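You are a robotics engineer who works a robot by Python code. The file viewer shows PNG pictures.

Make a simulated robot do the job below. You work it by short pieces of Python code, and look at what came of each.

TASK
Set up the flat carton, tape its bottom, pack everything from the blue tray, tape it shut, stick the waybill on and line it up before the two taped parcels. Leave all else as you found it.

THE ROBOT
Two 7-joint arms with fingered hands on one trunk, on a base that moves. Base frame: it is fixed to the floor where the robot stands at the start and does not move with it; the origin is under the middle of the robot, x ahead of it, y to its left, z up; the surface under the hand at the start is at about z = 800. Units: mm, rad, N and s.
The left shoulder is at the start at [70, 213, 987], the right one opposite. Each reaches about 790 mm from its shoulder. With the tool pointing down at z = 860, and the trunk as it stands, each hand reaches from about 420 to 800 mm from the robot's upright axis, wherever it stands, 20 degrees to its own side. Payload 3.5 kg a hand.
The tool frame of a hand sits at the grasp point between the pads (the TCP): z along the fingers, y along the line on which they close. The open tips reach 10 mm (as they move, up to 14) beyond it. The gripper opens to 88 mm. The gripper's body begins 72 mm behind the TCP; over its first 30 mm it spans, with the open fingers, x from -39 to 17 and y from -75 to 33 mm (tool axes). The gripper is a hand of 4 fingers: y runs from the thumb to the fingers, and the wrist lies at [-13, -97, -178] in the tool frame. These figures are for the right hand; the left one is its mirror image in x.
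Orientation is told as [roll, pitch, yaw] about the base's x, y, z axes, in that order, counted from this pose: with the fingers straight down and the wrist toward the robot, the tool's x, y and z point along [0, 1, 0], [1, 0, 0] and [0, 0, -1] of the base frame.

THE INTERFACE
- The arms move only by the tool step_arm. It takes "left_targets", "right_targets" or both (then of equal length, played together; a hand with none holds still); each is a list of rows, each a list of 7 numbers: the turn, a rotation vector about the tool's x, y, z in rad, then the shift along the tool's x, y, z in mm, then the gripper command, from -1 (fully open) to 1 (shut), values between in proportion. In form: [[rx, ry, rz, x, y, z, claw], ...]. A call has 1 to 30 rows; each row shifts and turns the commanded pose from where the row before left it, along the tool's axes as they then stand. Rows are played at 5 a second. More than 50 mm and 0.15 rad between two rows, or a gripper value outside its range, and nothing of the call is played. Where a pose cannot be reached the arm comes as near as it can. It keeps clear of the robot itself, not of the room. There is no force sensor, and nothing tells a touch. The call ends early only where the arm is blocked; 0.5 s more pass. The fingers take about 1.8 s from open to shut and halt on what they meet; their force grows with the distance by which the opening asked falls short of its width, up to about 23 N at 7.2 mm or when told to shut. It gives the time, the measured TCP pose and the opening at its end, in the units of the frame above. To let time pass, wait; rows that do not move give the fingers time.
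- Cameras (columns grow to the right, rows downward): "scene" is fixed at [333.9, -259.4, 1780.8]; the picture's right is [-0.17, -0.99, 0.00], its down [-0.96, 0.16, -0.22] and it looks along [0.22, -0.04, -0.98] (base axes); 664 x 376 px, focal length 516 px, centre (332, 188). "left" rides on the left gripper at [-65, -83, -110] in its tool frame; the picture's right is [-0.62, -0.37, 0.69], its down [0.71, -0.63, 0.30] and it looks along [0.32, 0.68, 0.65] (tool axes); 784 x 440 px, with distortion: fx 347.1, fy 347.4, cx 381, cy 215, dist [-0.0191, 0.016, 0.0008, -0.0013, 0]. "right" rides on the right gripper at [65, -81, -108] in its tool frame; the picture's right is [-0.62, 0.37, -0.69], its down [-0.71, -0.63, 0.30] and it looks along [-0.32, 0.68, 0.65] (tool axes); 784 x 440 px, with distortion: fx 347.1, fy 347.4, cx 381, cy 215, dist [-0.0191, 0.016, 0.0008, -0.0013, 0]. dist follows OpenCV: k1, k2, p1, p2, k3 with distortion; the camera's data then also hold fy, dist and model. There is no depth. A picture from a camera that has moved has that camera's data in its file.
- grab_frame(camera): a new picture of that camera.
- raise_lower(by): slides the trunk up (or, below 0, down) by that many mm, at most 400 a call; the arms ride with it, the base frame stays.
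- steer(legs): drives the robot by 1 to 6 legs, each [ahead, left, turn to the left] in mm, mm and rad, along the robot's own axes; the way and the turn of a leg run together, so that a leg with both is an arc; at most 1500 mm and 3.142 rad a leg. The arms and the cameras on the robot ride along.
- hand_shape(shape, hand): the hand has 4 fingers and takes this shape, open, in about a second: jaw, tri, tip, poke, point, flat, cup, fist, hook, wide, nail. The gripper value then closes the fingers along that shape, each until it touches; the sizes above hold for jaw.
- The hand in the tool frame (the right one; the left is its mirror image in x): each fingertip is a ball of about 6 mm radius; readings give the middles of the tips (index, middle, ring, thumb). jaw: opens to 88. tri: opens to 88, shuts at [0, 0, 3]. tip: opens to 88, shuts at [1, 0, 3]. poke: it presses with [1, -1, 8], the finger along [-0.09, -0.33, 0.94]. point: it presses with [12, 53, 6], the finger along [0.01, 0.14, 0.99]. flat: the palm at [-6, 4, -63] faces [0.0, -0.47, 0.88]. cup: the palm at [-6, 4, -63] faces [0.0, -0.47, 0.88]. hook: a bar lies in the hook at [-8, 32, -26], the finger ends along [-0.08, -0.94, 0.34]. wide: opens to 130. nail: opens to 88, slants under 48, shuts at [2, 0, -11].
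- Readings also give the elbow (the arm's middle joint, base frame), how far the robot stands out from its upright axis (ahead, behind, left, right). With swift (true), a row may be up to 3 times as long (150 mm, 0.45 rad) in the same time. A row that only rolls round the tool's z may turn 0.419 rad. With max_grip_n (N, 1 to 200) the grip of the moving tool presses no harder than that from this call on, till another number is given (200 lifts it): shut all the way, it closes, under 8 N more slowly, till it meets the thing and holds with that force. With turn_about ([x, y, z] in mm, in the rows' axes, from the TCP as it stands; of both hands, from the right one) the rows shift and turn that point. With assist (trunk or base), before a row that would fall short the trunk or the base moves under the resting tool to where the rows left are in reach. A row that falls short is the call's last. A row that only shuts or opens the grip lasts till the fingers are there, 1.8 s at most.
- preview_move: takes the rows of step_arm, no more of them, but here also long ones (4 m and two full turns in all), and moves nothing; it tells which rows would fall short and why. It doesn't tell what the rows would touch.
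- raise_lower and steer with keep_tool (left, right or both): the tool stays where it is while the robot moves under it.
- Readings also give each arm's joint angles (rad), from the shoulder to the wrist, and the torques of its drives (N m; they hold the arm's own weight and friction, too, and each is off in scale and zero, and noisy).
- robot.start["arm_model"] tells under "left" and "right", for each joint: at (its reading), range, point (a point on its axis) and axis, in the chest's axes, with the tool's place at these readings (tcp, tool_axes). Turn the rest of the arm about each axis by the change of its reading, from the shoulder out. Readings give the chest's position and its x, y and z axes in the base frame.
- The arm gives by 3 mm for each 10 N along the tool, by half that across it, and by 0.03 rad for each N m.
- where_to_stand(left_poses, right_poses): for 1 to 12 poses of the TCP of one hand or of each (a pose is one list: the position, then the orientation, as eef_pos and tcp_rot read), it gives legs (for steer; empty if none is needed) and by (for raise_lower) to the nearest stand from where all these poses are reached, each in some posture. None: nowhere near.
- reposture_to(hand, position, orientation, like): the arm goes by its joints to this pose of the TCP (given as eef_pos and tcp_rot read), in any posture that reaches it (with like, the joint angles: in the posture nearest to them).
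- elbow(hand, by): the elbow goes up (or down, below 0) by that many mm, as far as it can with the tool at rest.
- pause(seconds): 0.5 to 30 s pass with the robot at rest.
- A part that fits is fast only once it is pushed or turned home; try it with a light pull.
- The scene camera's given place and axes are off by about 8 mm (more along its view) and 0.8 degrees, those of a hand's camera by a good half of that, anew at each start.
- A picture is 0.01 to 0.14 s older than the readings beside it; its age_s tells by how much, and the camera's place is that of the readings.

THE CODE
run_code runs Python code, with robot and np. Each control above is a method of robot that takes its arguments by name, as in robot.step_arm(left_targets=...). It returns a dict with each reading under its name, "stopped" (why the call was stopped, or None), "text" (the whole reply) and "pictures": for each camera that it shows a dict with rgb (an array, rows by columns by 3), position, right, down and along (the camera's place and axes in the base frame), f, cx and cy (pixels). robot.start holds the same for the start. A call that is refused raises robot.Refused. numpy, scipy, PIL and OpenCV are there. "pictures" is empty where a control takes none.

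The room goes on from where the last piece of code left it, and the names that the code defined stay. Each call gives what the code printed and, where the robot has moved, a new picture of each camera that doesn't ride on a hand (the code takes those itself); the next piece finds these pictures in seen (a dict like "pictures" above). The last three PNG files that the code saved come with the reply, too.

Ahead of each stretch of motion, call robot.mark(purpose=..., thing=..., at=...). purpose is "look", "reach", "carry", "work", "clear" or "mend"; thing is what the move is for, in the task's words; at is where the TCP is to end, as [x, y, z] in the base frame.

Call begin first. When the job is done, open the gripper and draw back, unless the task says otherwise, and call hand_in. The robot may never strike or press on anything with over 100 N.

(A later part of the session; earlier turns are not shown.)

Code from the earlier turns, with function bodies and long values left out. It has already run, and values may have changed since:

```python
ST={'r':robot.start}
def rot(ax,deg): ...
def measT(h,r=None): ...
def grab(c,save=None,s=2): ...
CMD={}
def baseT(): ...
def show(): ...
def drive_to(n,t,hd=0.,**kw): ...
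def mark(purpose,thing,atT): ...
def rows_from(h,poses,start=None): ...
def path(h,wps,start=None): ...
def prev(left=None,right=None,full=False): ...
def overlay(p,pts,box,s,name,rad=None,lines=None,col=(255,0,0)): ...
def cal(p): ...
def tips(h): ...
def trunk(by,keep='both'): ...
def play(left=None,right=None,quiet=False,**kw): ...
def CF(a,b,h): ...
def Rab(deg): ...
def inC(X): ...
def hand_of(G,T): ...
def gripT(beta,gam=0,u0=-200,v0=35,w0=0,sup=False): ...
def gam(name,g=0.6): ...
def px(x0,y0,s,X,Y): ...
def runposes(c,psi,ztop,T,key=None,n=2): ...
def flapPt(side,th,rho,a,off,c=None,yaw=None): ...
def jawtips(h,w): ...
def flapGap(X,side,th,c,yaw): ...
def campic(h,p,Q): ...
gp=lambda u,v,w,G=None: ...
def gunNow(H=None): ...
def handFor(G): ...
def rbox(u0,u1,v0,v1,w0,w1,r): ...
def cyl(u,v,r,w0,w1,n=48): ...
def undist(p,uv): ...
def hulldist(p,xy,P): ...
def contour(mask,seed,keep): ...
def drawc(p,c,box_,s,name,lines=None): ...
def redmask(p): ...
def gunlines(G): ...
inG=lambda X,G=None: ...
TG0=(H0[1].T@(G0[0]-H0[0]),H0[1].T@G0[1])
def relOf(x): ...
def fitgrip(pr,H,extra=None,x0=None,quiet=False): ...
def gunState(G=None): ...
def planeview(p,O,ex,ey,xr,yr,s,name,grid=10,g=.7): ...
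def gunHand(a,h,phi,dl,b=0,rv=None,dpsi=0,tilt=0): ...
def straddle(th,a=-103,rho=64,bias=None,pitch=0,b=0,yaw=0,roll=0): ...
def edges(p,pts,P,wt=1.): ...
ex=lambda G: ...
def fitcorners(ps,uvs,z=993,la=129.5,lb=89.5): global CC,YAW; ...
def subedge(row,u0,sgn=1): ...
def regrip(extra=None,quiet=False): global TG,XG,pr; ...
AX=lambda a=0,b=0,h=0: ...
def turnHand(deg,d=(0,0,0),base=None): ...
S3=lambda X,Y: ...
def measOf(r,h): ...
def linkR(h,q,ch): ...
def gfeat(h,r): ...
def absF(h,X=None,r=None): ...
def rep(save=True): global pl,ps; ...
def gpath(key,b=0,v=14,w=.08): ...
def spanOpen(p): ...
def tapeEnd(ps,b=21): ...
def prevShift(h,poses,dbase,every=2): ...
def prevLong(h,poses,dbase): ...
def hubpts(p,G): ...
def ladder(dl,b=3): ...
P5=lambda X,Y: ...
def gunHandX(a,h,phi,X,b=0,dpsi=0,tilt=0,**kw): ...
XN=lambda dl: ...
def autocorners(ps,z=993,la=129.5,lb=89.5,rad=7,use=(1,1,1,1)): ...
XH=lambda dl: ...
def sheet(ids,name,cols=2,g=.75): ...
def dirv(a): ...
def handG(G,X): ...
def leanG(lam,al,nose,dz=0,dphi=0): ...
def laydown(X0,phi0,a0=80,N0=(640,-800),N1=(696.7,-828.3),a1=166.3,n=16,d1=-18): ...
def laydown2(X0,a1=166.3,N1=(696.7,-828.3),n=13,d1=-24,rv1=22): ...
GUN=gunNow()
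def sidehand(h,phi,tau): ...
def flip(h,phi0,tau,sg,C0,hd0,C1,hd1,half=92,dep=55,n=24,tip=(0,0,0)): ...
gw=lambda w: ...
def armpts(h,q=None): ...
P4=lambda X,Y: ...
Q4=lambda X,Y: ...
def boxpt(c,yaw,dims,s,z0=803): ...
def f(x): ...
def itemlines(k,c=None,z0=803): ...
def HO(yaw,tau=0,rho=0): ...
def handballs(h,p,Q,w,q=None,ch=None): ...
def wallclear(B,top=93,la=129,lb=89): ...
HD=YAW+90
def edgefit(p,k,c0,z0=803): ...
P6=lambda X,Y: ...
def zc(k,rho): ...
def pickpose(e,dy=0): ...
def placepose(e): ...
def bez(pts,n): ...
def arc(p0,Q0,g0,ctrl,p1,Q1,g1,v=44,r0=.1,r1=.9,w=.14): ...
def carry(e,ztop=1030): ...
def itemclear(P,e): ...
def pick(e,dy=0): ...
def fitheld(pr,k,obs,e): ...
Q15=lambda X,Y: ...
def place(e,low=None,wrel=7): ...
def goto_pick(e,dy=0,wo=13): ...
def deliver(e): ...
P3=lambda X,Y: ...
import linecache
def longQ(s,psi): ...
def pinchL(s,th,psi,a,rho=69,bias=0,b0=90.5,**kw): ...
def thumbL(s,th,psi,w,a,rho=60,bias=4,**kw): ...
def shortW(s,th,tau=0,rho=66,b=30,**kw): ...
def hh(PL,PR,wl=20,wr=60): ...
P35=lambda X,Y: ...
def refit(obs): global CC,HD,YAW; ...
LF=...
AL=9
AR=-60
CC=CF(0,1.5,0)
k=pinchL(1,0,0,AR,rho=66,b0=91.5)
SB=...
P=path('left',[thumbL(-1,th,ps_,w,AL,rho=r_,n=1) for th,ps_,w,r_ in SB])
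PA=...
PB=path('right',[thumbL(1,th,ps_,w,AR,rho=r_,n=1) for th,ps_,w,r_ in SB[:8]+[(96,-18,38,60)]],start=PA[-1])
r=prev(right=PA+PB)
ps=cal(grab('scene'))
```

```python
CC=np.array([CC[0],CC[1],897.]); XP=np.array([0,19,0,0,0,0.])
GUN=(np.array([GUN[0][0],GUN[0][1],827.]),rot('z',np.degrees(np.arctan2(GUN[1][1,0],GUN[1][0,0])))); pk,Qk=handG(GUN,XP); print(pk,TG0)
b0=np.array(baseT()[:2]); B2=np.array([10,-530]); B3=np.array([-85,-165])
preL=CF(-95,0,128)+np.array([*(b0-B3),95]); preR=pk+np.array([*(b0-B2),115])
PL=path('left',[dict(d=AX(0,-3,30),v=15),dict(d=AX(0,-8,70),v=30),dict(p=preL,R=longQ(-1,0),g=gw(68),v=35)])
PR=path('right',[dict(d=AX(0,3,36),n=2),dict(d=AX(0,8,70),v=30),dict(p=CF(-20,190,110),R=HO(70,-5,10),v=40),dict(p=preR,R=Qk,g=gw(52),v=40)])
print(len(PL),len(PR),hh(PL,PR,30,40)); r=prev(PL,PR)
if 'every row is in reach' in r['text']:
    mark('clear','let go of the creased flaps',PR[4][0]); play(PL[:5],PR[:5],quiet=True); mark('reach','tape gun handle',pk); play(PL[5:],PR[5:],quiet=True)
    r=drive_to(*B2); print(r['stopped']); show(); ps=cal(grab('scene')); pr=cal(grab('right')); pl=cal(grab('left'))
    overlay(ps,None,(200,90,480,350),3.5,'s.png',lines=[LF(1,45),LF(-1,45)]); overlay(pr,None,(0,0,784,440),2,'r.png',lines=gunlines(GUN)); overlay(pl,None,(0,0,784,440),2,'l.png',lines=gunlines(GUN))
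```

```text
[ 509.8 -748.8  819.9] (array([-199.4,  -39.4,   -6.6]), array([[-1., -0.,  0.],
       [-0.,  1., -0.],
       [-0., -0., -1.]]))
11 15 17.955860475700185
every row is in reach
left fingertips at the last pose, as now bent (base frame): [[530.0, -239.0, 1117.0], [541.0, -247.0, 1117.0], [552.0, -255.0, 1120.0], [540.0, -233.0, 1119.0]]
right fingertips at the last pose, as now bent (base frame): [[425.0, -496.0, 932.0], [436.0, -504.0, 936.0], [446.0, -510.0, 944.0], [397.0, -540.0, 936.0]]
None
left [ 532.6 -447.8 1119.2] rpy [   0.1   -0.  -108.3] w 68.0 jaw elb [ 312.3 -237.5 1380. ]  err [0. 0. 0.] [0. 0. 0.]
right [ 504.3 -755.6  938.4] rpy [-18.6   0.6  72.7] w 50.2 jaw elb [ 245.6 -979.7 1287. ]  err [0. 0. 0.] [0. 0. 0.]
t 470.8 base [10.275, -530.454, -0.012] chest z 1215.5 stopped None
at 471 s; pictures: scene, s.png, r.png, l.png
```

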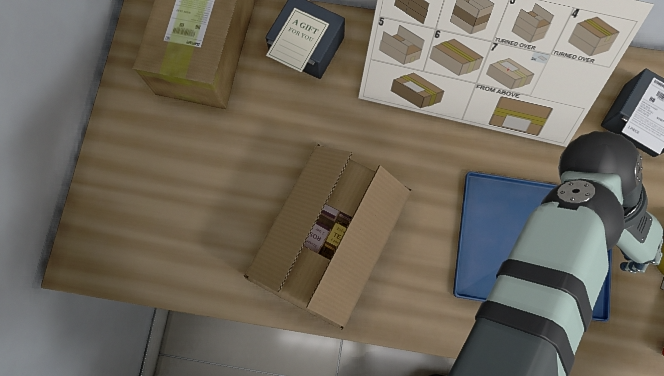

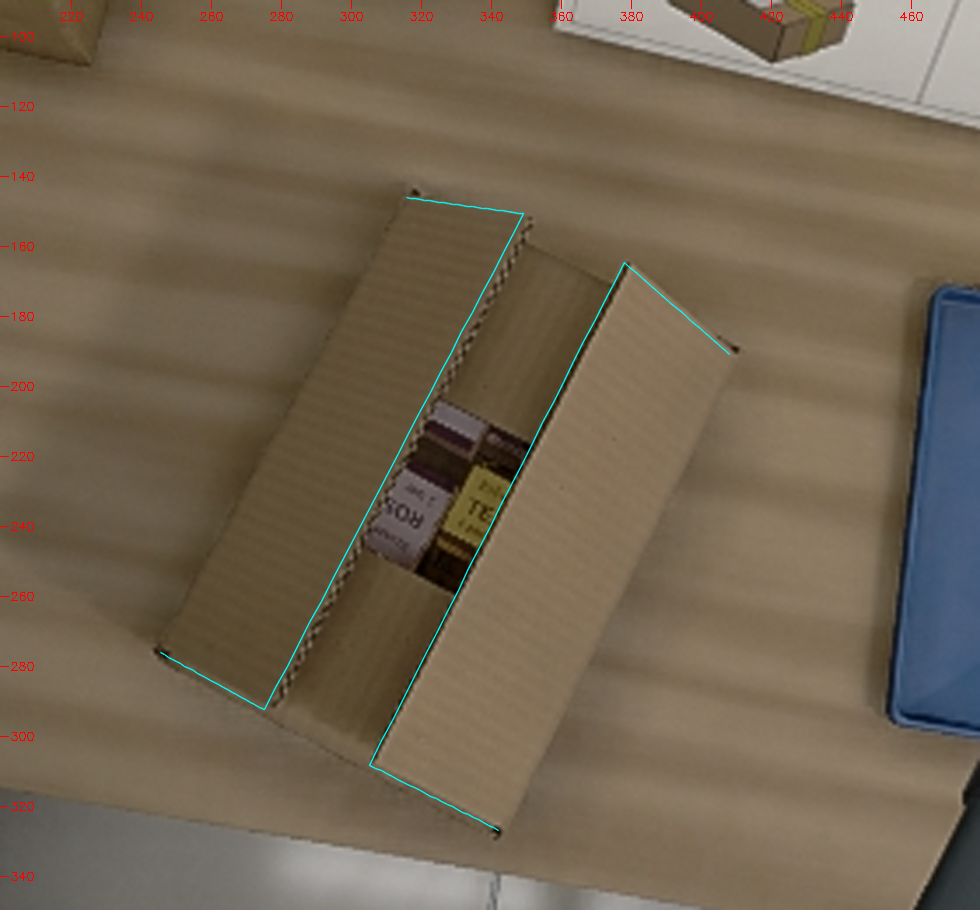

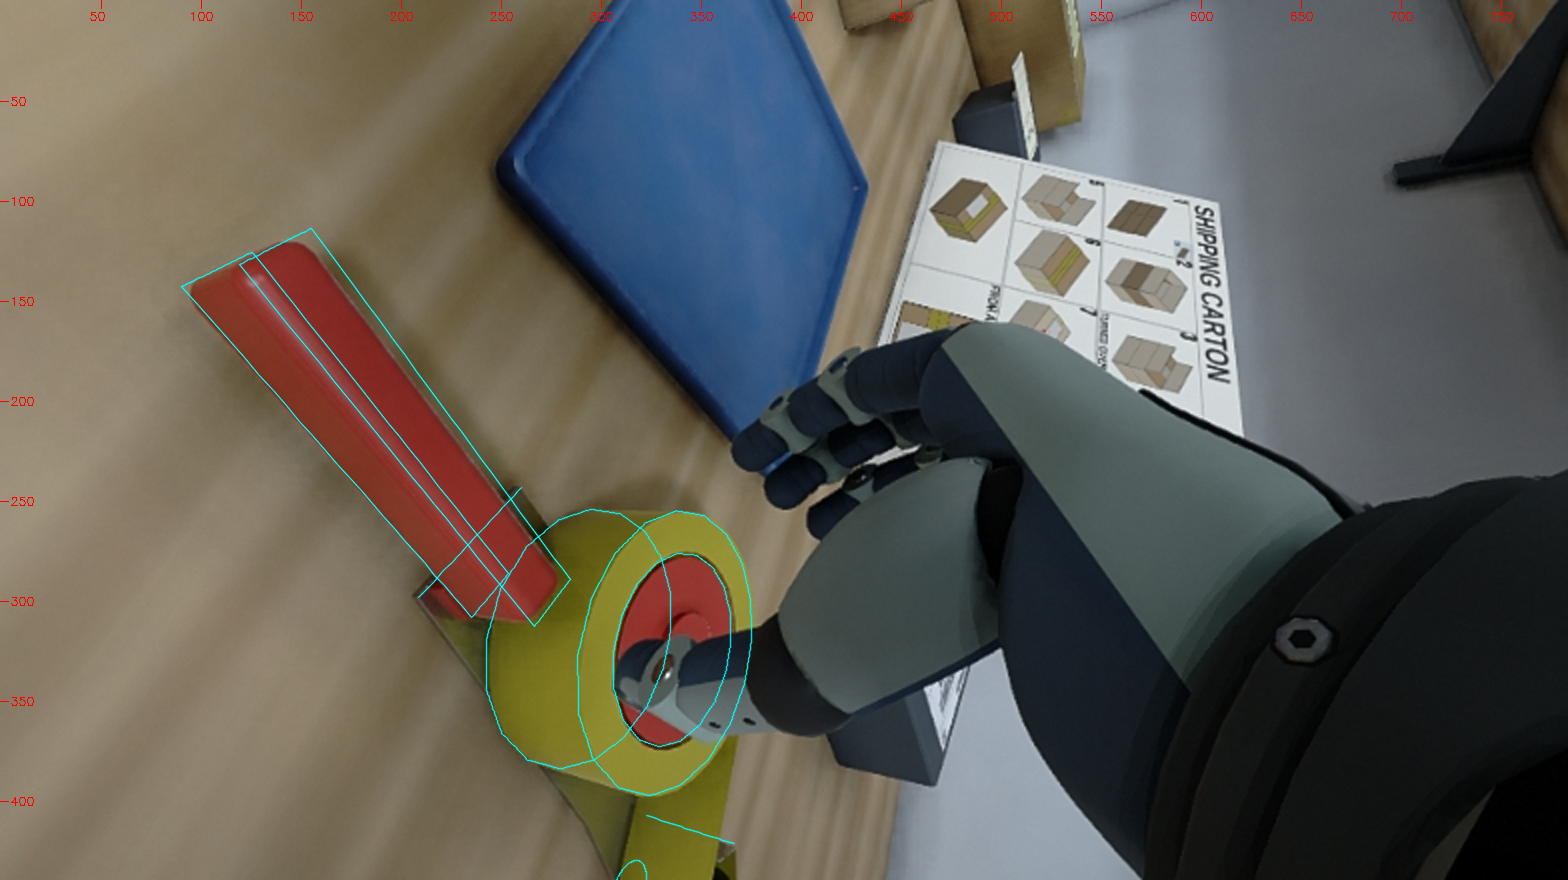

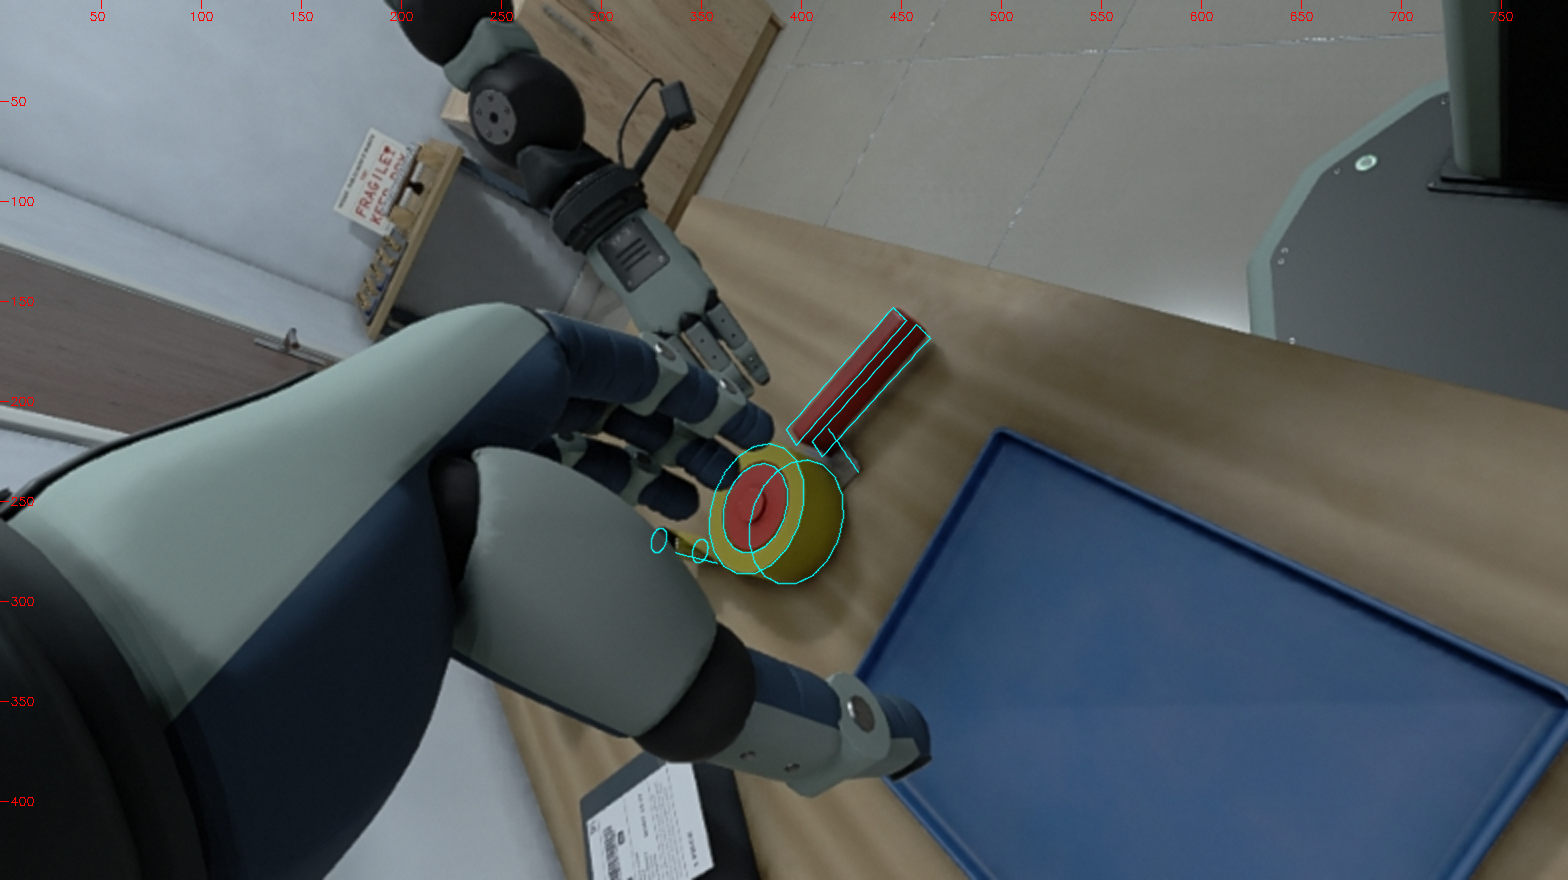

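```python
WB2=pl['id']
play(right=path('right',[dict(p=pk+[0,0,30],R=Qk,v=35),dict(p=pk,v=12)]),quiet=True); play(right=path('right',[dict(g=1,n=1)]),quiet=True,max_grip_n=200)
XG=XP.copy(); TG=relOf(XG); print(measT('right')[0]-pk,ST['r']['right_fingertips'])
try: regrip()
except Exception as ex: print('fit failed',ex)
overlay(pr,None,(0,0,784,440),1.5,'r.png',lines=gunlines(gunNow())); print(gunNow()[0]-GUN[0])
def raiseup(X0,N1=(625,-800),a1=72,n=24,d1=-20):
    o,Rg=GUN; a0=np.degrees(np.arctan2(-Rg[1,0],-Rg[0,0]))%360; out=[]
    for s in np.linspace(0,1,n+1)[1:]:
        e=np.clip((s-.05)/.85,0,1); e=e*e*(3-2*e); k=np.clip(s/.5,0,1); X=np.array(X0,float); X[2]+=(d1-X0[2])*np.clip((s-.1)/.7,0,1)
        out.append((*handG(leanG(90*(1-s),a0+(a1-a0)*e,o[:2]+(np.array(N1)-o[:2])*k,dz=-1.),X),1.))
    return out
RU=raiseup(XG); PU=path('right',[dict(p=a,R=b,v=45,w=.14) for a,b,_ in RU]); print(len(PU),PU[0][0]-CMD['right'][0],PU[-1][0],hh([(*CMD['left'],1)],PU,68,20)); r=prev(right=PU)
```

```text
[ 0.3  0.3 -1.1] [[4.7, 11.9, 3.2], [-8.7, 12.2, 3.0], [-22.5, 11.4, 1.5], [-1.1, -17.9, 2.2]]
grip [ 0.7 18.9  0.8  1.  -2.3  0. ] | roller abh [380.  657.2 -70.8] psi -26.0 phi -8.7 tilt 89.3 hub res 0.3
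[ 1.7  0.1 -0.8]
24 [-3.9  5.7 12.5] [ 652.6 -828.3 1012.6] 190.51425695532163
every row is in reach
right fingertips at the last pose, as now bent (base frame): [[356.0, -997.0, 1019.0], [358.0, -1004.0, 1008.0], [357.0, -1012.0, 995.0], [333.0, -986.0, 1005.0]]
at 474 s; pictures: scene, r.png
```

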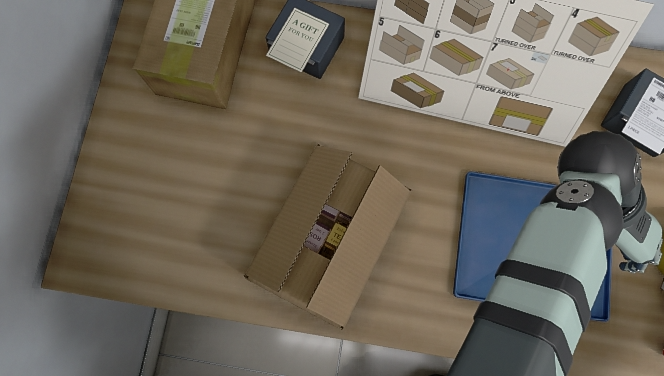

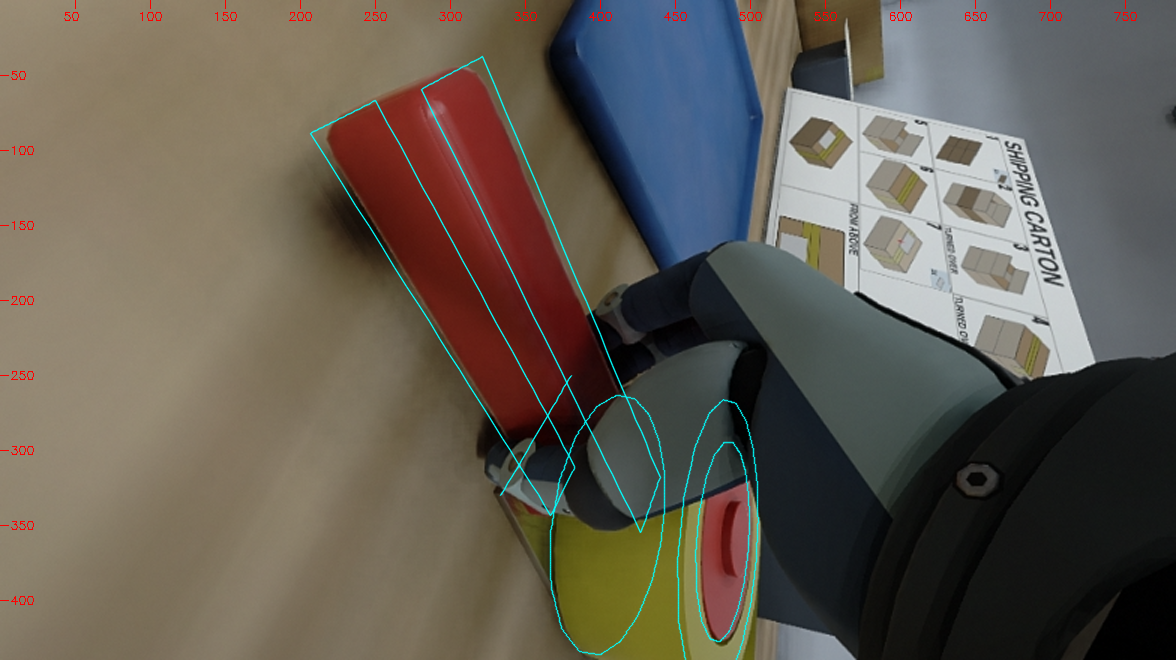

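```python
CC=np.array([CC[0],CC[1],902.])
mark('carry','stand the tape gun up',PU[-1][0]); play(right=PU,quiet=True); regrip(); print(ST['r']['right_fingertips'],absF('right'))
b0=np.array(baseT()[:2]); k=gunHandX(100,160,20,90,[XG[0],XG[1],-22,*XG[3:]]); 
```

```text
grip [-1.2 20.4 -7.3 -2.1  0.4  1.3] | roller abh [349.2 656.7 -89.6] psi -13.8 phi 77.8 tilt -0.9 hub res 0.3
[[6.0, 11.7, 3.4], [-9.5, 11.4, 4.2], [-23.4, 8.9, -0.3], [1.2, -16.9, 2.4]] [ 0.8  0.3 -1.6]
Traceback (most recent call last):
  File "code232", line 3, in <module>
    b0=np.array(baseT()[:2]); k=gunHandX(100,160,20,90,[XG[0],XG[1],-22,*XG[3:]]);
                                ~~~~~~~~^^^^^^^^^^^^^^^^^^^^^^^^^^^^^^^^^^^^^^^^^
  File "code172", line 2, in gunHandX
    t=relOf(np.array(X,float)); Rg=rot('z',YAW+90+dpsi)@rot('x',tilt)@gunR(0,phi); Q=Rg@t[1].T
  File "code114", line 7, in relOf
    Rr=TG0[1]@Rot.from_rotvec(np.radians(x[:3])).as_matrix(); c=TG0[0]+TG0[1]@(GC+x[3:6]); return c-Rr@GC,Rr
                                         ~^^^^
IndexError: too many indices for array: array is 0-dimensional, but 1 were indexed
at 480 s; pictures: scene
```

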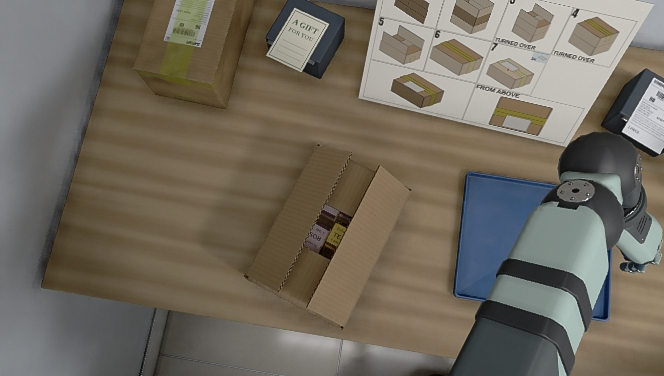

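```python
b0=np.array(baseT()[:2]); Xd=lambda dl:np.array([XG[0],XG[1],dl,*XG[3:]])
k=gunHandX(100,20,88,Xd(-18),b=165); off=np.array([*(B3-b0),-95.])
P=path('right',[dict(d=(0,0,30),v=15),dict(p=k['p']-off,R=k['R'],v=40)]); r=prev(right=P); print(P[-1][0],hh([(*CMD['left'],1)],P,68,20))
if 'every row is in reach' in r['text']:
    mark('carry','tape gun to the carton',k['p']); play(right=P); regrip()
keys=[(170,-50,88,-15),(143,-50,80,30),(143,-5,80,30),(128,10,57,2),(-85,10,50,3),(-100,10,10,3),(-114,10,-23,2),(-140,-5,-42,0),(-140,-52,-42,0)]
PP=[(k['p'],k['R'],1) for k in [gunHandX(a,h,ph,Xd(dl)) for a,h,ph,dl in keys]]
for bn,bt,dz in [(-85,-165,-95),(-70,-165,-95),(-100,-165,-95),(-85,-165,-140),(-85,-200,-140),(-70,-130,-140)]:
    print(bn,bt,dz,prevLong('right',PP,(bn-b0[0],bt-b0[1],dz)))
```

```text
every row is in reach
right fingertips at the last pose, as now bent (base frame): [[456.0, -850.0, 1224.0], [457.0, -856.0, 1210.0], [454.0, -864.0, 1199.0], [434.0, -838.0, 1210.0]]
[ 698.6 -655.6 1216. ] 196.4229165343932
left [ 532.6 -447.9 1119.7] rpy [   0.1   -0.  -108.3] w 68.0 jaw elb [ 315.1 -238.4 1384.6]  err [-0.1 -0.1  0.5] [0. 0. 0.]
right [ 695.7 -659.8 1213.1] rpy [ 69.  -21.3 -15.3] w 13.1 jaw elb [ 287.5 -950.5 1235.6]  err [-2.9 -4.2 -2.9] [-0.  -0.1 -0.1]
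t 482.7 base [10.275, -530.454, -0.012] chest z 1218.0 stopped None
grip [-2.  22.9 -7.3 -0.   0.3 -0.6] | roller abh [338.3 481.  108. ] psi -14.7 phi 77.6 tilt -1.7 hub res 0.4
-85 -165 -95 right hand would fall short: row 8, 9 (row 8: the arm would meet the robot's body; short by 15.0 mm and 0.07 rad; the last pose is
-70 -165 -95 right hand would fall short: row 8, 9 (row 8: the arm would meet the robot's body; short by 9.0 mm and 0.035 rad; the last pose is
-100 -165 -95 right hand would fall short: row 1, 2, 8, 9 (row 1: the arm is stretched; short by 20.0 mm and 0.0 rad; the last pose is in reach 
-85 -165 -140 right hand would fall short: row 9 (row 9: the arm would meet the robot's body; short by 16.0 mm and 0.0 rad; another posture of t
-85 -200 -140 right hand would fall short: row 1, 5, 6, 7, 8, 9 (row 1: the arm is stretched; short by 8.0 mm and 0.0 rad; another posture of th
-70 -130 -140 right hand would fall short: row 6, 7, 8, 9 (row 6: the arm would meet the robot's body; short by 76.0 mm and 0.349 rad; another p
at 483 s; pictures: scene
```

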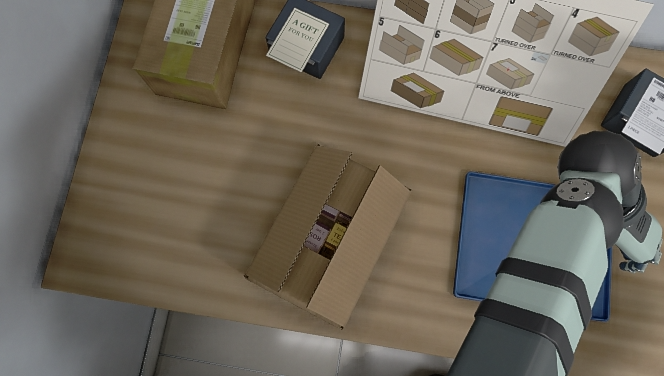

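```python
def tryk(keys,bn,bt,dz):
    PP=[(k['p'],k['R'],1) for k in [gunHandX(a,h,ph,Xd(dl)) for a,h,ph,dl in keys]]; d=np.array([bn-b0[0],bt-b0[1],dz])
    t=robot.preview_move(right_targets=rows_from('right',[(p-d,Q,g) for p,Q,g in PP]))['text'].split('\n')[0]; return t[:175].replace('right hand would fall short','X')
for phl in (-36,-42):
  keys=[(170,-45,85,-8),(143,-50,80,12),(143,-5,80,12),(128,10,57,0),(0,10,57,0),(-85,10,50,0),(-95,10,30,0),(-100,10,10,0),(-106,10,-8,0),(-114,10,-23,0),(-126,10,-33,0),(-140,-5,phl,0),(-140,-28,phl,0),(-140,-52,phl,0)]
  for bn,bt,dz in [(-85,-165,-95),(-85,-165,-130),(-90,-130,-130),(-100,-130,-130),(-90,-100,-130),(-120,-165,-130),(-150,-165,-130),(-90,-130,-170)]:
    print(phl,bn,bt,dz,tryk(keys,bn,bt,dz))
```

```text
-36 -85 -165 -95 X: row 13, 14 (row 13: the arm would meet the robot's body; short by 20.0 mm and 0.0 rad; another posture of the arm reaches the last pose; with assi
-36 -85 -165 -130 X: row 14 (row 14: the arm would meet the robot's body; short by 6.0 mm and 0.0 rad; another posture of the arm reaches the last pose; with assist th
-36 -90 -130 -130 every row is in reach
-36 -100 -130 -130 every row is in reach
-36 -90 -100 -130 every row is in reach
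-36 -120 -165 -130 X: row 1, 2, 13 (row 1: the arm is stretched; short by 29.0 mm and 0.017 rad; another posture of the arm reaches the last pose; with assist the robot
-36 -150 -165 -130 X: row 1, 2, 3, 7, 8, 9, 10, 11, 12, 13, 14 (row 1: the arm is stretched; short by 63.0 mm and 0.052 rad; another posture of the arm reaches the last
-36 -90 -130 -170 X: row 8, 9, 10, 11, 12, 13, 14 (row 8: joint 6 at its end (1 is at the shoulder); short by 58.0 mm and 0.262 rad; another posture of the arm reaches
-42 -85 -165 -95 X: row 12, 13, 14 (row 12: the arm would meet the robot's body; short by 19.0 mm and 0.07 rad; the last pose is in reach with the trunk moved by -50.
-42 -85 -165 -130 X: row 14 (row 14: the arm would meet the robot's body; short by 23.0 mm and 0.0 rad; another posture of the arm reaches the last pose; with assist t
-42 -90 -130 -130 every row is in reach
-42 -100 -130 -130 every row is in reach
-42 -90 -100 -130 every row is in reach
-42 -120 -165 -130 X: row 1, 2, 13, 14 (row 1: the arm is stretched; short by 29.0 mm and 0.017 rad; another posture of the arm reaches the last pose; with assist the r
-42 -150 -165 -130 X: row 1, 2, 3, 7, 8, 9, 10, 11, 12, 13, 14 (row 1: the arm is stretched; short by 63.0 mm and 0.052 rad; the last pose is in reach with the trunk mo
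-42 -90 -130 -170 X: row 8, 9, 10, 11, 12, 13, 14 (row 8: joint 6 at its end (1 is at the shoulder); short by 58.0 mm and 0.262 rad; another posture of the arm reaches
at 483 s; pictures: scene
```

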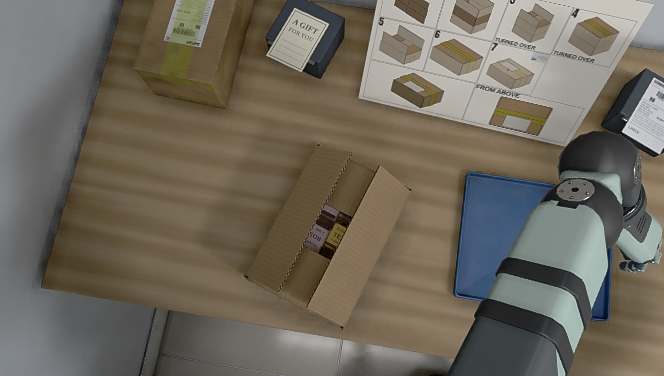

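```python
B3=np.array([-90,-122]); mark('carry','tape gun to the carton',CF(100,160,220)); r=drive_to(*B3); print(r['stopped'],inC(measT('left')[0]),inC(gunNow()[0]))
if inC(gunNow()[0])[1]>135: trunk(-125,keep=None)
rep(); print(inC(measT('left')[0])); overlay(ps,None,(200,90,480,350),3.5,'s.png',lines=[LF(1,45),LF(-1,45)]+gunlines(gunNow()))
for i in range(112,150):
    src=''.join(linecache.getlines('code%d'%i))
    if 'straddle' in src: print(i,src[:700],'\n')
```

```text
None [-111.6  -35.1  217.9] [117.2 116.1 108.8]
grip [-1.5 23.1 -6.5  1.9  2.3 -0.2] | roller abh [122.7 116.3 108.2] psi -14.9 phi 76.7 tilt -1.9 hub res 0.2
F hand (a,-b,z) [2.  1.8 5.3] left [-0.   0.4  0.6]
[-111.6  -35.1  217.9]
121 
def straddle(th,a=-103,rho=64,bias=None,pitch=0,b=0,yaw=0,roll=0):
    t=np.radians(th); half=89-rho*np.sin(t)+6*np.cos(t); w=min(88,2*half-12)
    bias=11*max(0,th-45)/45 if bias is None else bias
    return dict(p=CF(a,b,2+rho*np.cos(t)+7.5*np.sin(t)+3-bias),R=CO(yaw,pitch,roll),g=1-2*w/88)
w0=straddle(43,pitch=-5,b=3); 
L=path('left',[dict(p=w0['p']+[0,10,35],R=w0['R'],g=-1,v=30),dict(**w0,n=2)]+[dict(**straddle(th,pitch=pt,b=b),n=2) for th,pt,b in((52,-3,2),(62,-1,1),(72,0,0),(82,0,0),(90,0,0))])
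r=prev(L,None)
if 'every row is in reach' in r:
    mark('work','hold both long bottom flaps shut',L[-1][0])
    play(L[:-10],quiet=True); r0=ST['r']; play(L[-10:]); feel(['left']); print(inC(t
at 486 s; pictures: scene, l.png, s.png
```

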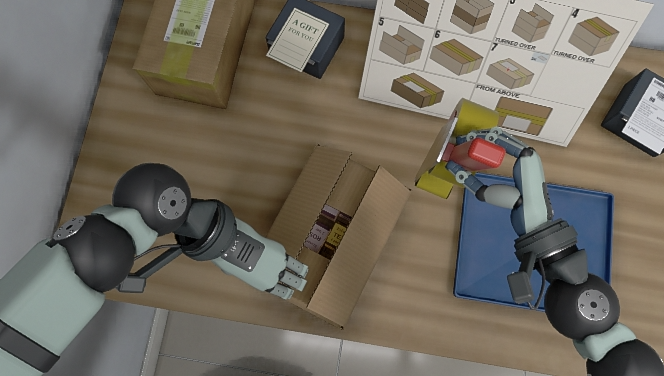

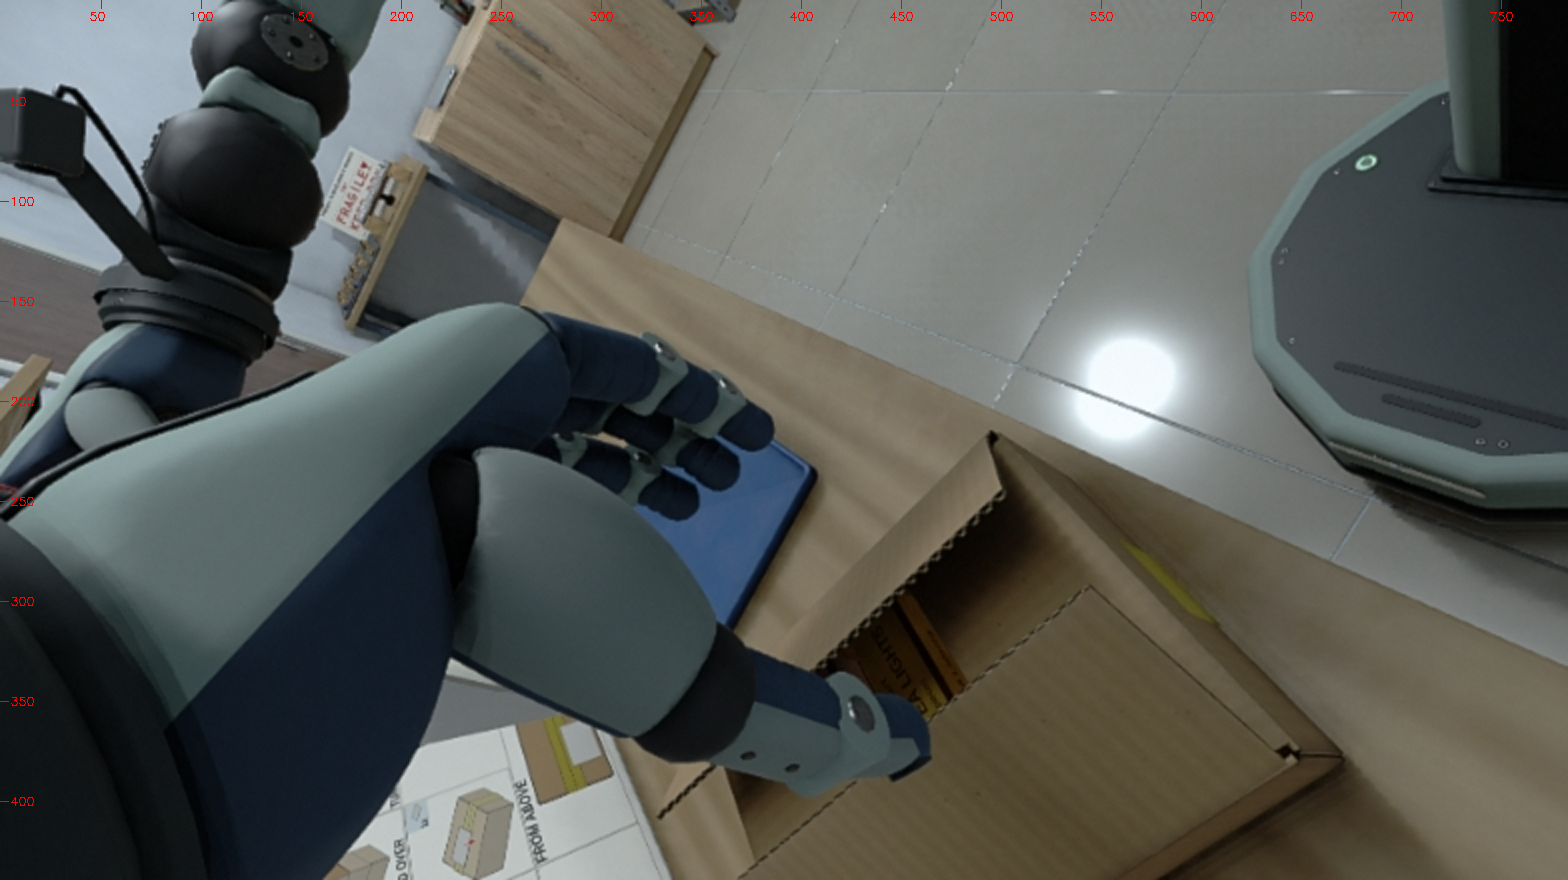

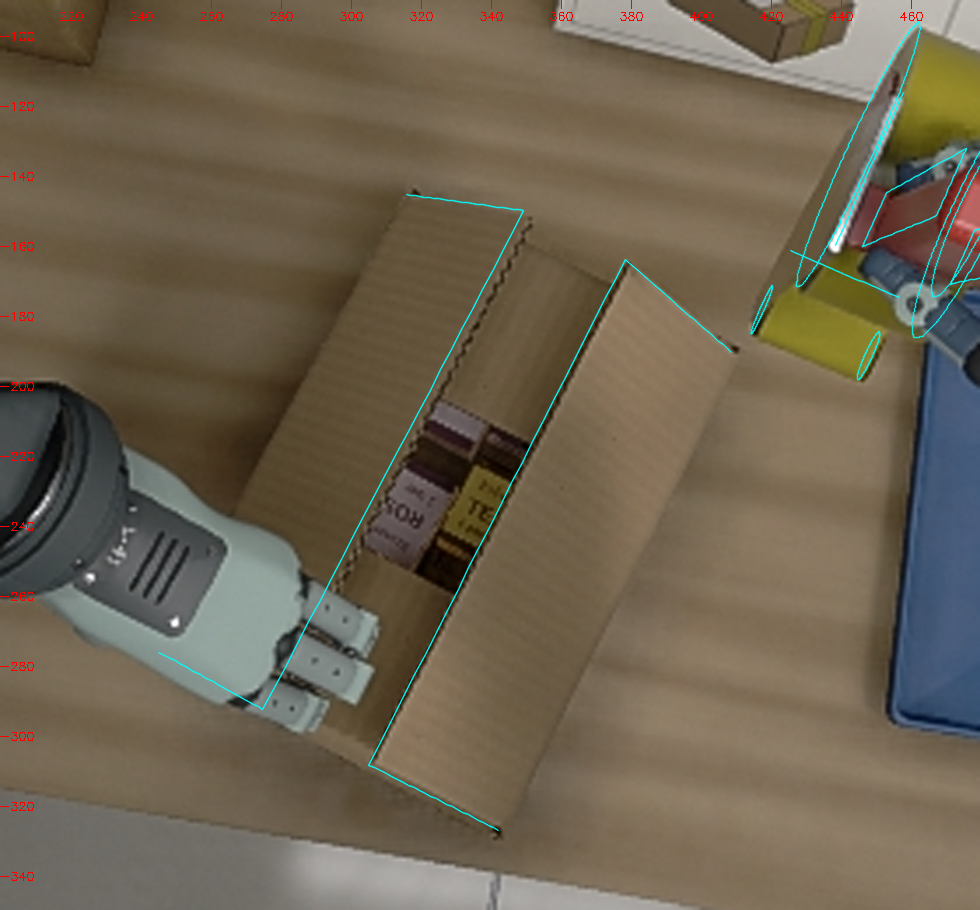

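```python
PR=path('right',[gunHandX(178,108,78,Xd(-6.5),b=3,v=35)]); PL=path('left',[dict(p=CF(-96,1,216),R=longQ(-1,0),g=gw(68),n=len(PR))]); r=prev(PL,PR)
if 'every row is in reach' in r['text']:
    mark('reach','far end wall, to start the top tape',CF(165,0,160)); play(PL,PR,quiet=True); regrip(); q=inC(gunNow()[0])
    if q[0]>160: trunk(-125,keep=None)
    rep(False); print(inC(measT('left')[0]),inC(tips('left'))); autocorners(ps,z=900,la=131,lb=91,use=(1,0,1,0))
    overlay(ps,None,(200,90,480,350),3.5,'s.png',lines=[LF(1,45),LF(-1,45)]+gunlines(gunNow())); overlay(pl,None,(0,0,784,440),1.5,'l.png',lines=[LF(1,47),LF(-1,47)])
```

```text
every row is in reach
left fingertips at the last pose, as now bent (base frame): [[362.0, -241.0, 1115.0], [373.0, -250.0, 1115.0], [384.0, -258.0, 1117.0], [415.0, -179.0, 1115.0]]
right fingertips at the last pose, as now bent (base frame): [[617.0, -369.0, 1222.0], [617.0, -376.0, 1209.0], [613.0, -384.0, 1197.0], [595.0, -356.0, 1207.0]]
grip [-1.  23.2 -7.1  2.8 -0.9 -0.2] | roller abh [175.4  -0.4 106.3] psi -18.2 phi 78.3 tilt -0.6 hub res 0.3
left [435.7 -72.7 994.5] rpy [   0.1    0.1 -107.8] w 68.0 jaw elb [ 226.5  155.2 1256.4]  err [0. 0. 0.] [0. 0. 0.]
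right [ 692.4 -146.8 1088.5] rpy [ 67.2 -19.8 -17.5] w 12.8 jaw elb [ 263.2 -401.7 1118.1]  err [0. 0. 0.] [0. 0. 0.]
t 490.0 base [-88.341, -121.533, -0.005] chest z 1092.5 stopped None
grip [-1.8 23.5 -7.4  1.1  0.7 -1.9] | roller abh [173.2  -2.5 -18.1] psi -17.6 phi 79.1 tilt -0.6 hub res 0.2
F hand (a,-b,z) [2.7 2.4 5.2] left [0.4 0.5 0. ]
[-99.5   1.8  92.5] [[-104.    40.8   90.5]
 [ -90.2   42.4   89.4]
 [ -76.7   41.6   91.5]
 [ -99.8  -39.4   89.9]]
[(np.int64(318), np.int64(145)), None, (np.int64(342), np.int64(327)), None]
CC [ 531.6 -103.5  900. ] YAW -108.0 res [-0.5 -0.2  0.5  0.2]
at 490 s; pictures: scene, s.png, l.png
```

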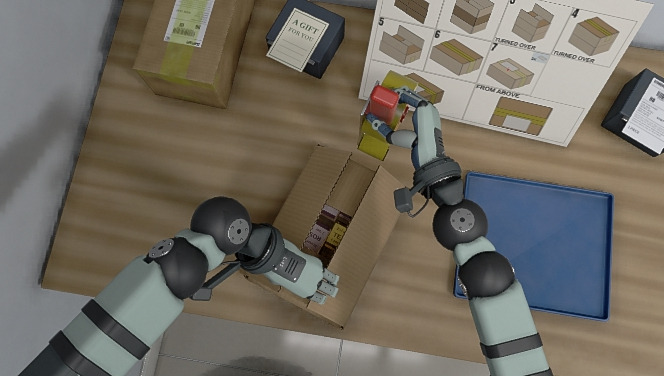

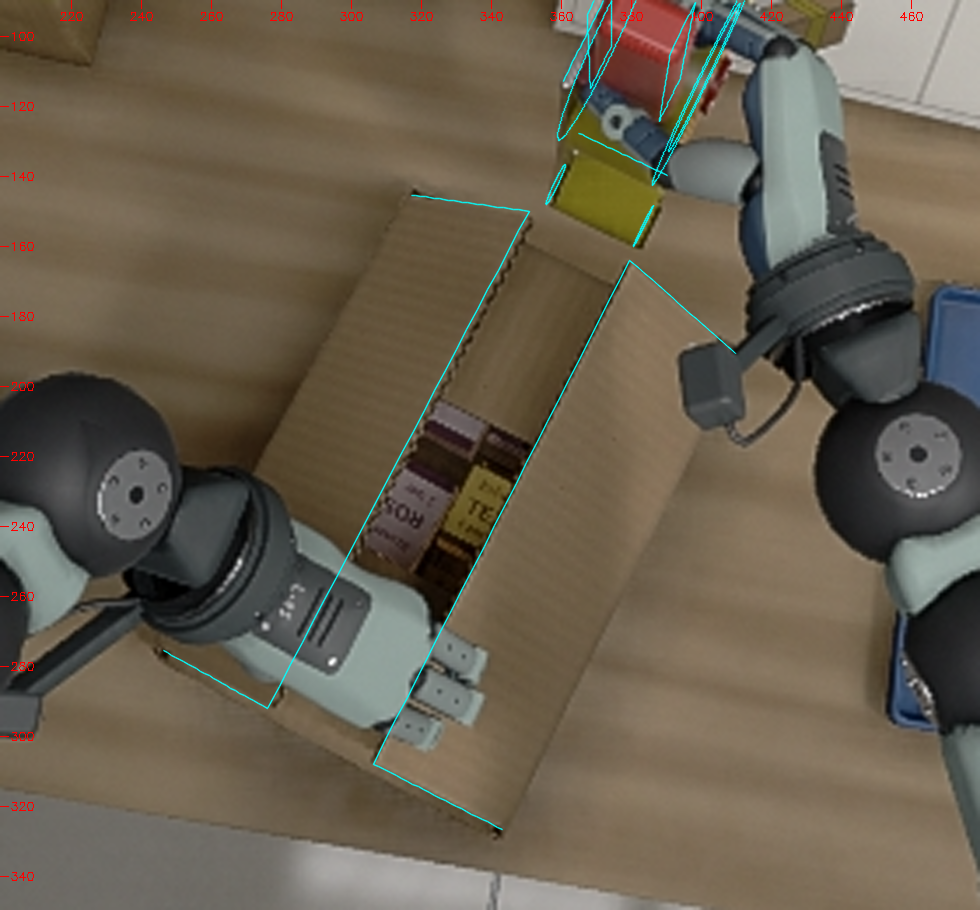

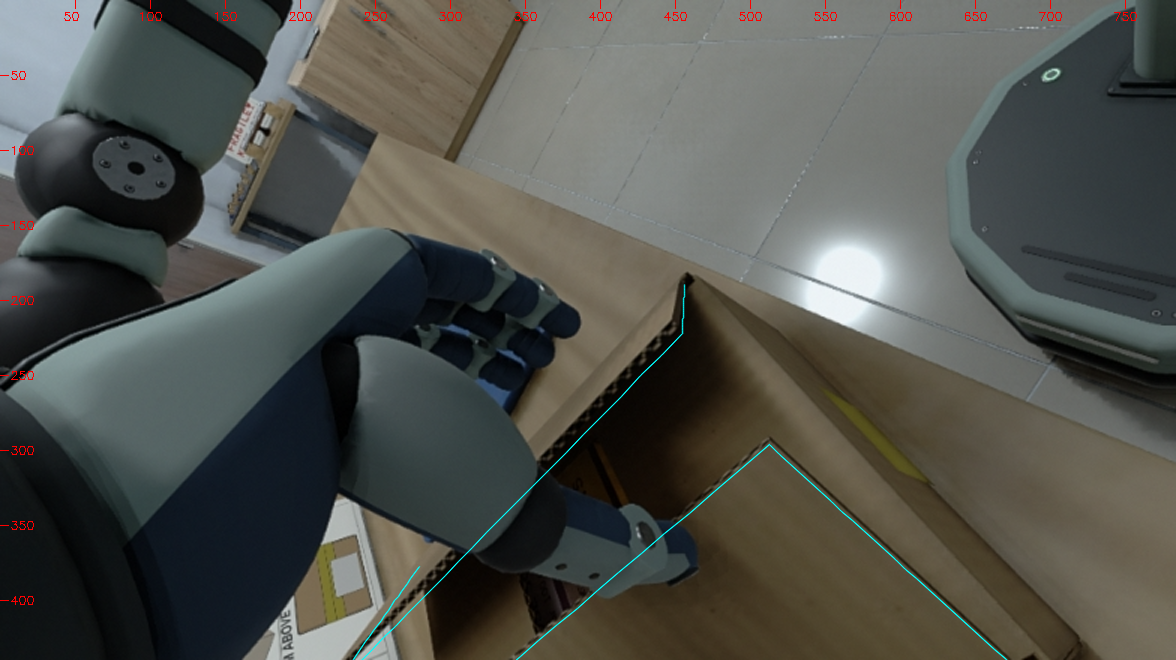

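```python
CC=np.array([531.3,-102.5,902.]); YAW=-107.9; HD=YAW+90
P=path('left',[dict(p=CF(-96,0,68),R=longQ(-1,0),v=20),dict(p=CF(-96,0,-5),v=11)]); r=prev(left=P)
if 'every row is in reach' in r['text']:
    mark('work','hold both long top flaps shut',P[-1][0]); play(left=P); rep(); print(inC(tips('left')).round(1)); overlay(ps,None,(200,90,480,350),3.5,'s.png',lines=[LF(1,90),LF(-1,90)])
```

```text
every row is in reach
left fingertips at the last pose, as now bent (base frame): [[365.0, -242.0, 894.0], [376.0, -251.0, 894.0], [387.0, -259.0, 896.0], [417.0, -181.0, 894.0]]
left [442.2 -76.7 913.7] rpy [   0.6   -0.1 -108.1] w 64.9 jaw elb [ 249.4  144.  1216.3]  err [ 2.3 -3.7 16.7] [-0.3 -0.6 -0.2]
right [ 689.2 -147.6 1089.3] rpy [ 67.2 -19.9 -17.5] w 12.8 jaw elb [ 265.  -404.1 1115.5]  err [-3.2 -0.8  0.8] [-0.  -0.1  0. ]
t 492.2 base [-88.341, -121.533, -0.005] chest z 1093.4 stopped None
grip [-1.6 23.4 -7.5  1.   0.7 -0.1] | roller abh [169.8  -0.  -16.5] psi -17.8 phi 79.0 tilt -0.6 hub res 0.2
F hand (a,-b,z) [1.6 1.6 5.4] left [  2.3   1.5 -32.1]
[[-97.4  41.8   9.7]
 [-83.9  40.4   9.9]
 [-70.1  42.7  11. ]
 [-93.3 -37.    9.1]]
at 492 s; pictures: scene, l.png, s.png
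```

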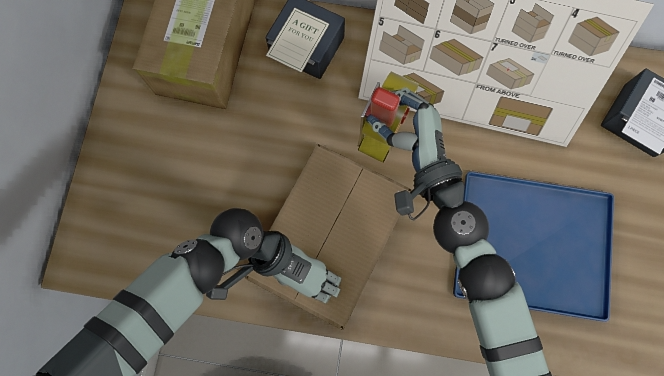

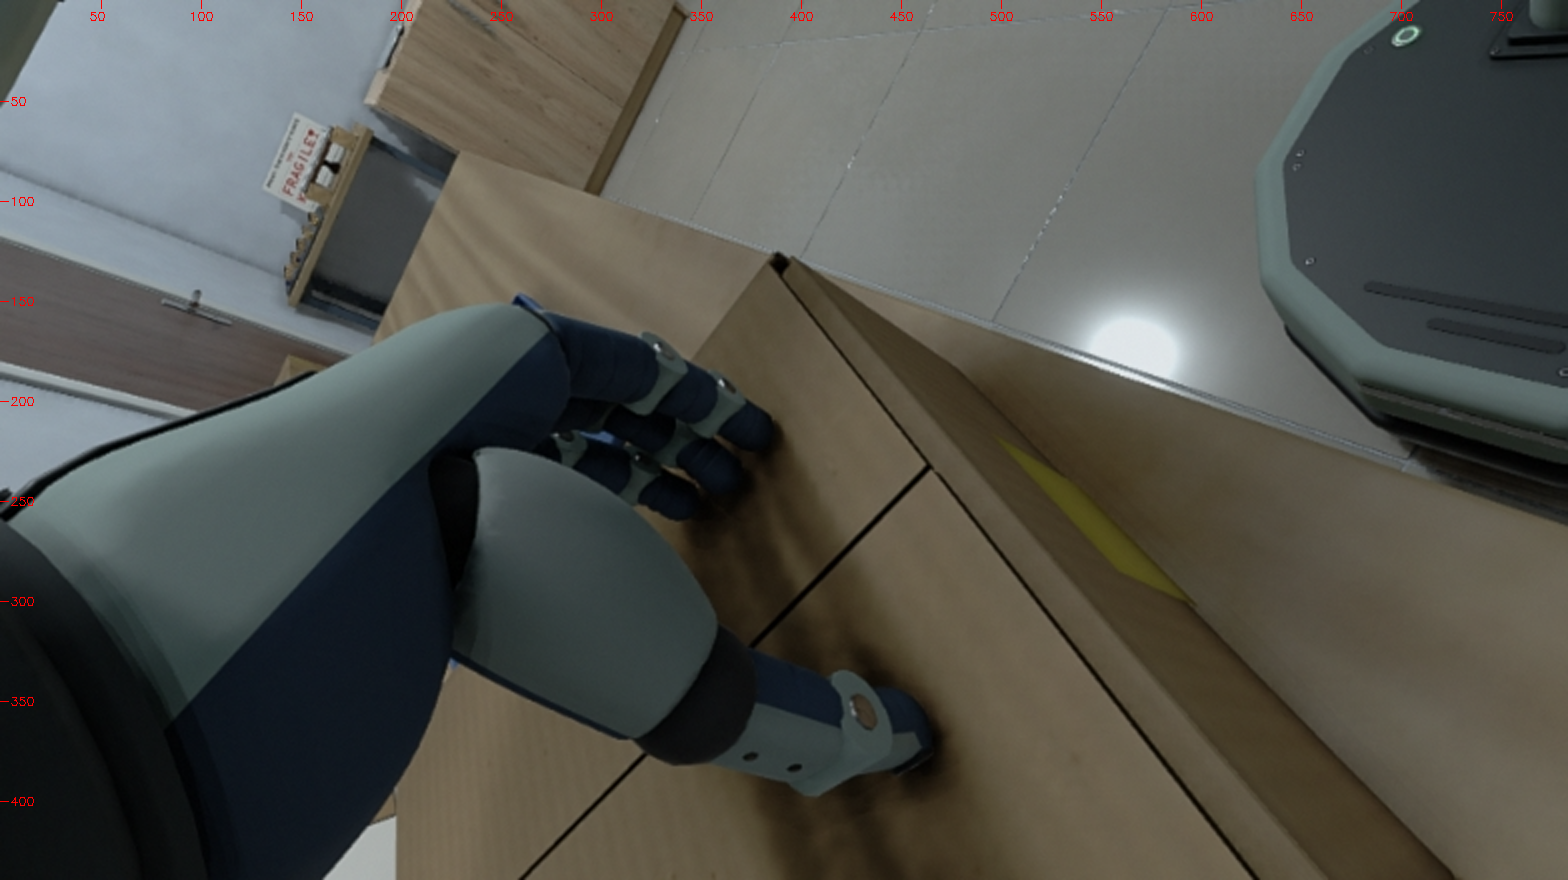

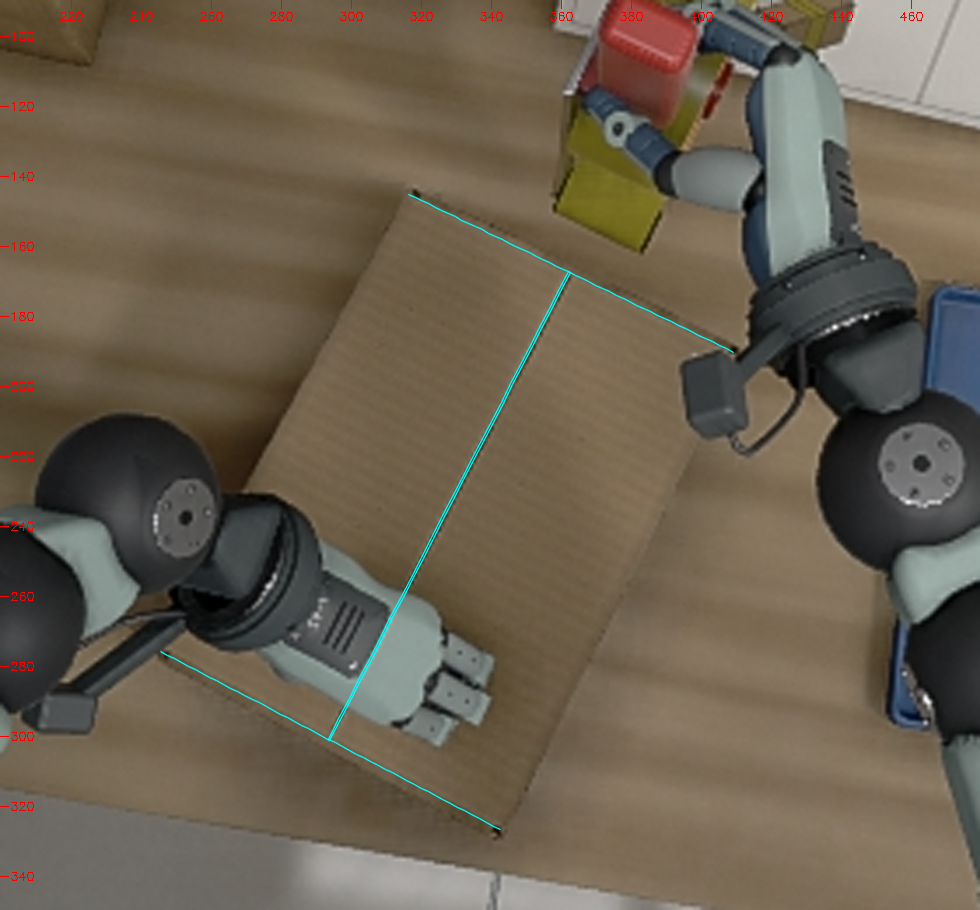

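```python
CC[2]=903.5; fz=absF('right',gp(-140,35,0,gunNow()))
P=path('right',[gunHandX(160,-53,79,Xd(-7.5),b=1,v=20),gunHandX(144,-53,80,Xd(-6),b=1,v=9),gunHandX(142,-53,80,Xd(12),b=1,w=.08)]); r=prev(right=P)
if 'every row is in reach' in r['text']:
    mark('work','press the tape onto the far wall',P[-1][0]); play(right=P); rep(False); print(ST['r']['right_fingertips'],(absF('right',gunNow()[0])-0)@rot('z',HD)); overlay(ps,None,(260,60,480,260),4,'s.png',lines=[LF(1,90),LF(-1,90)]+gunlines(gunNow()))
```

```text
every row is in reach
right fingertips at the last pose, as now bent (base frame): [[597.0, -354.0, 1058.0], [593.0, -358.0, 1044.0], [586.0, -363.0, 1032.0], [574.0, -337.0, 1052.0]]
left [441.2 -75.1 913.6] rpy [   0.7   -0.5 -108.1] w 66.1 jaw elb [ 246.1  147.8 1216.5]  err [ 1.3 -2.1 16.6] [-0.7 -0.5 -0.2]
right [ 665.8 -139.2 1053.3] rpy [ 66.8  -1.1 -21.3] w 12.3 jaw elb [ 260.4 -414.2 1124.1]  err [-1.9  0.5 -0.9] [-0.6 -1.  -0. ]
t 494.3 base [-88.341, -121.533, -0.005] chest z 1092.4 stopped None
grip [-0.3 28.3 12.1  4.9 -0.   0.5] | roller abh [145.  -13.3 -57. ] psi -18.7 phi 78.4 tilt -4.8 hub res 0.3
F hand (a,-b,z) [-3.9 -0.5  5.8] left [  4.2  -0.5 -33.5]
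[[4.5, 8.3, 2.9], [-7.5, 10.9, 2.7], [-23.0, 13.8, 1.4], [-6.2, -19.6, 1.4]] [-2.4  0.3  5.6]
at 494 s; pictures: scene, s.png
```

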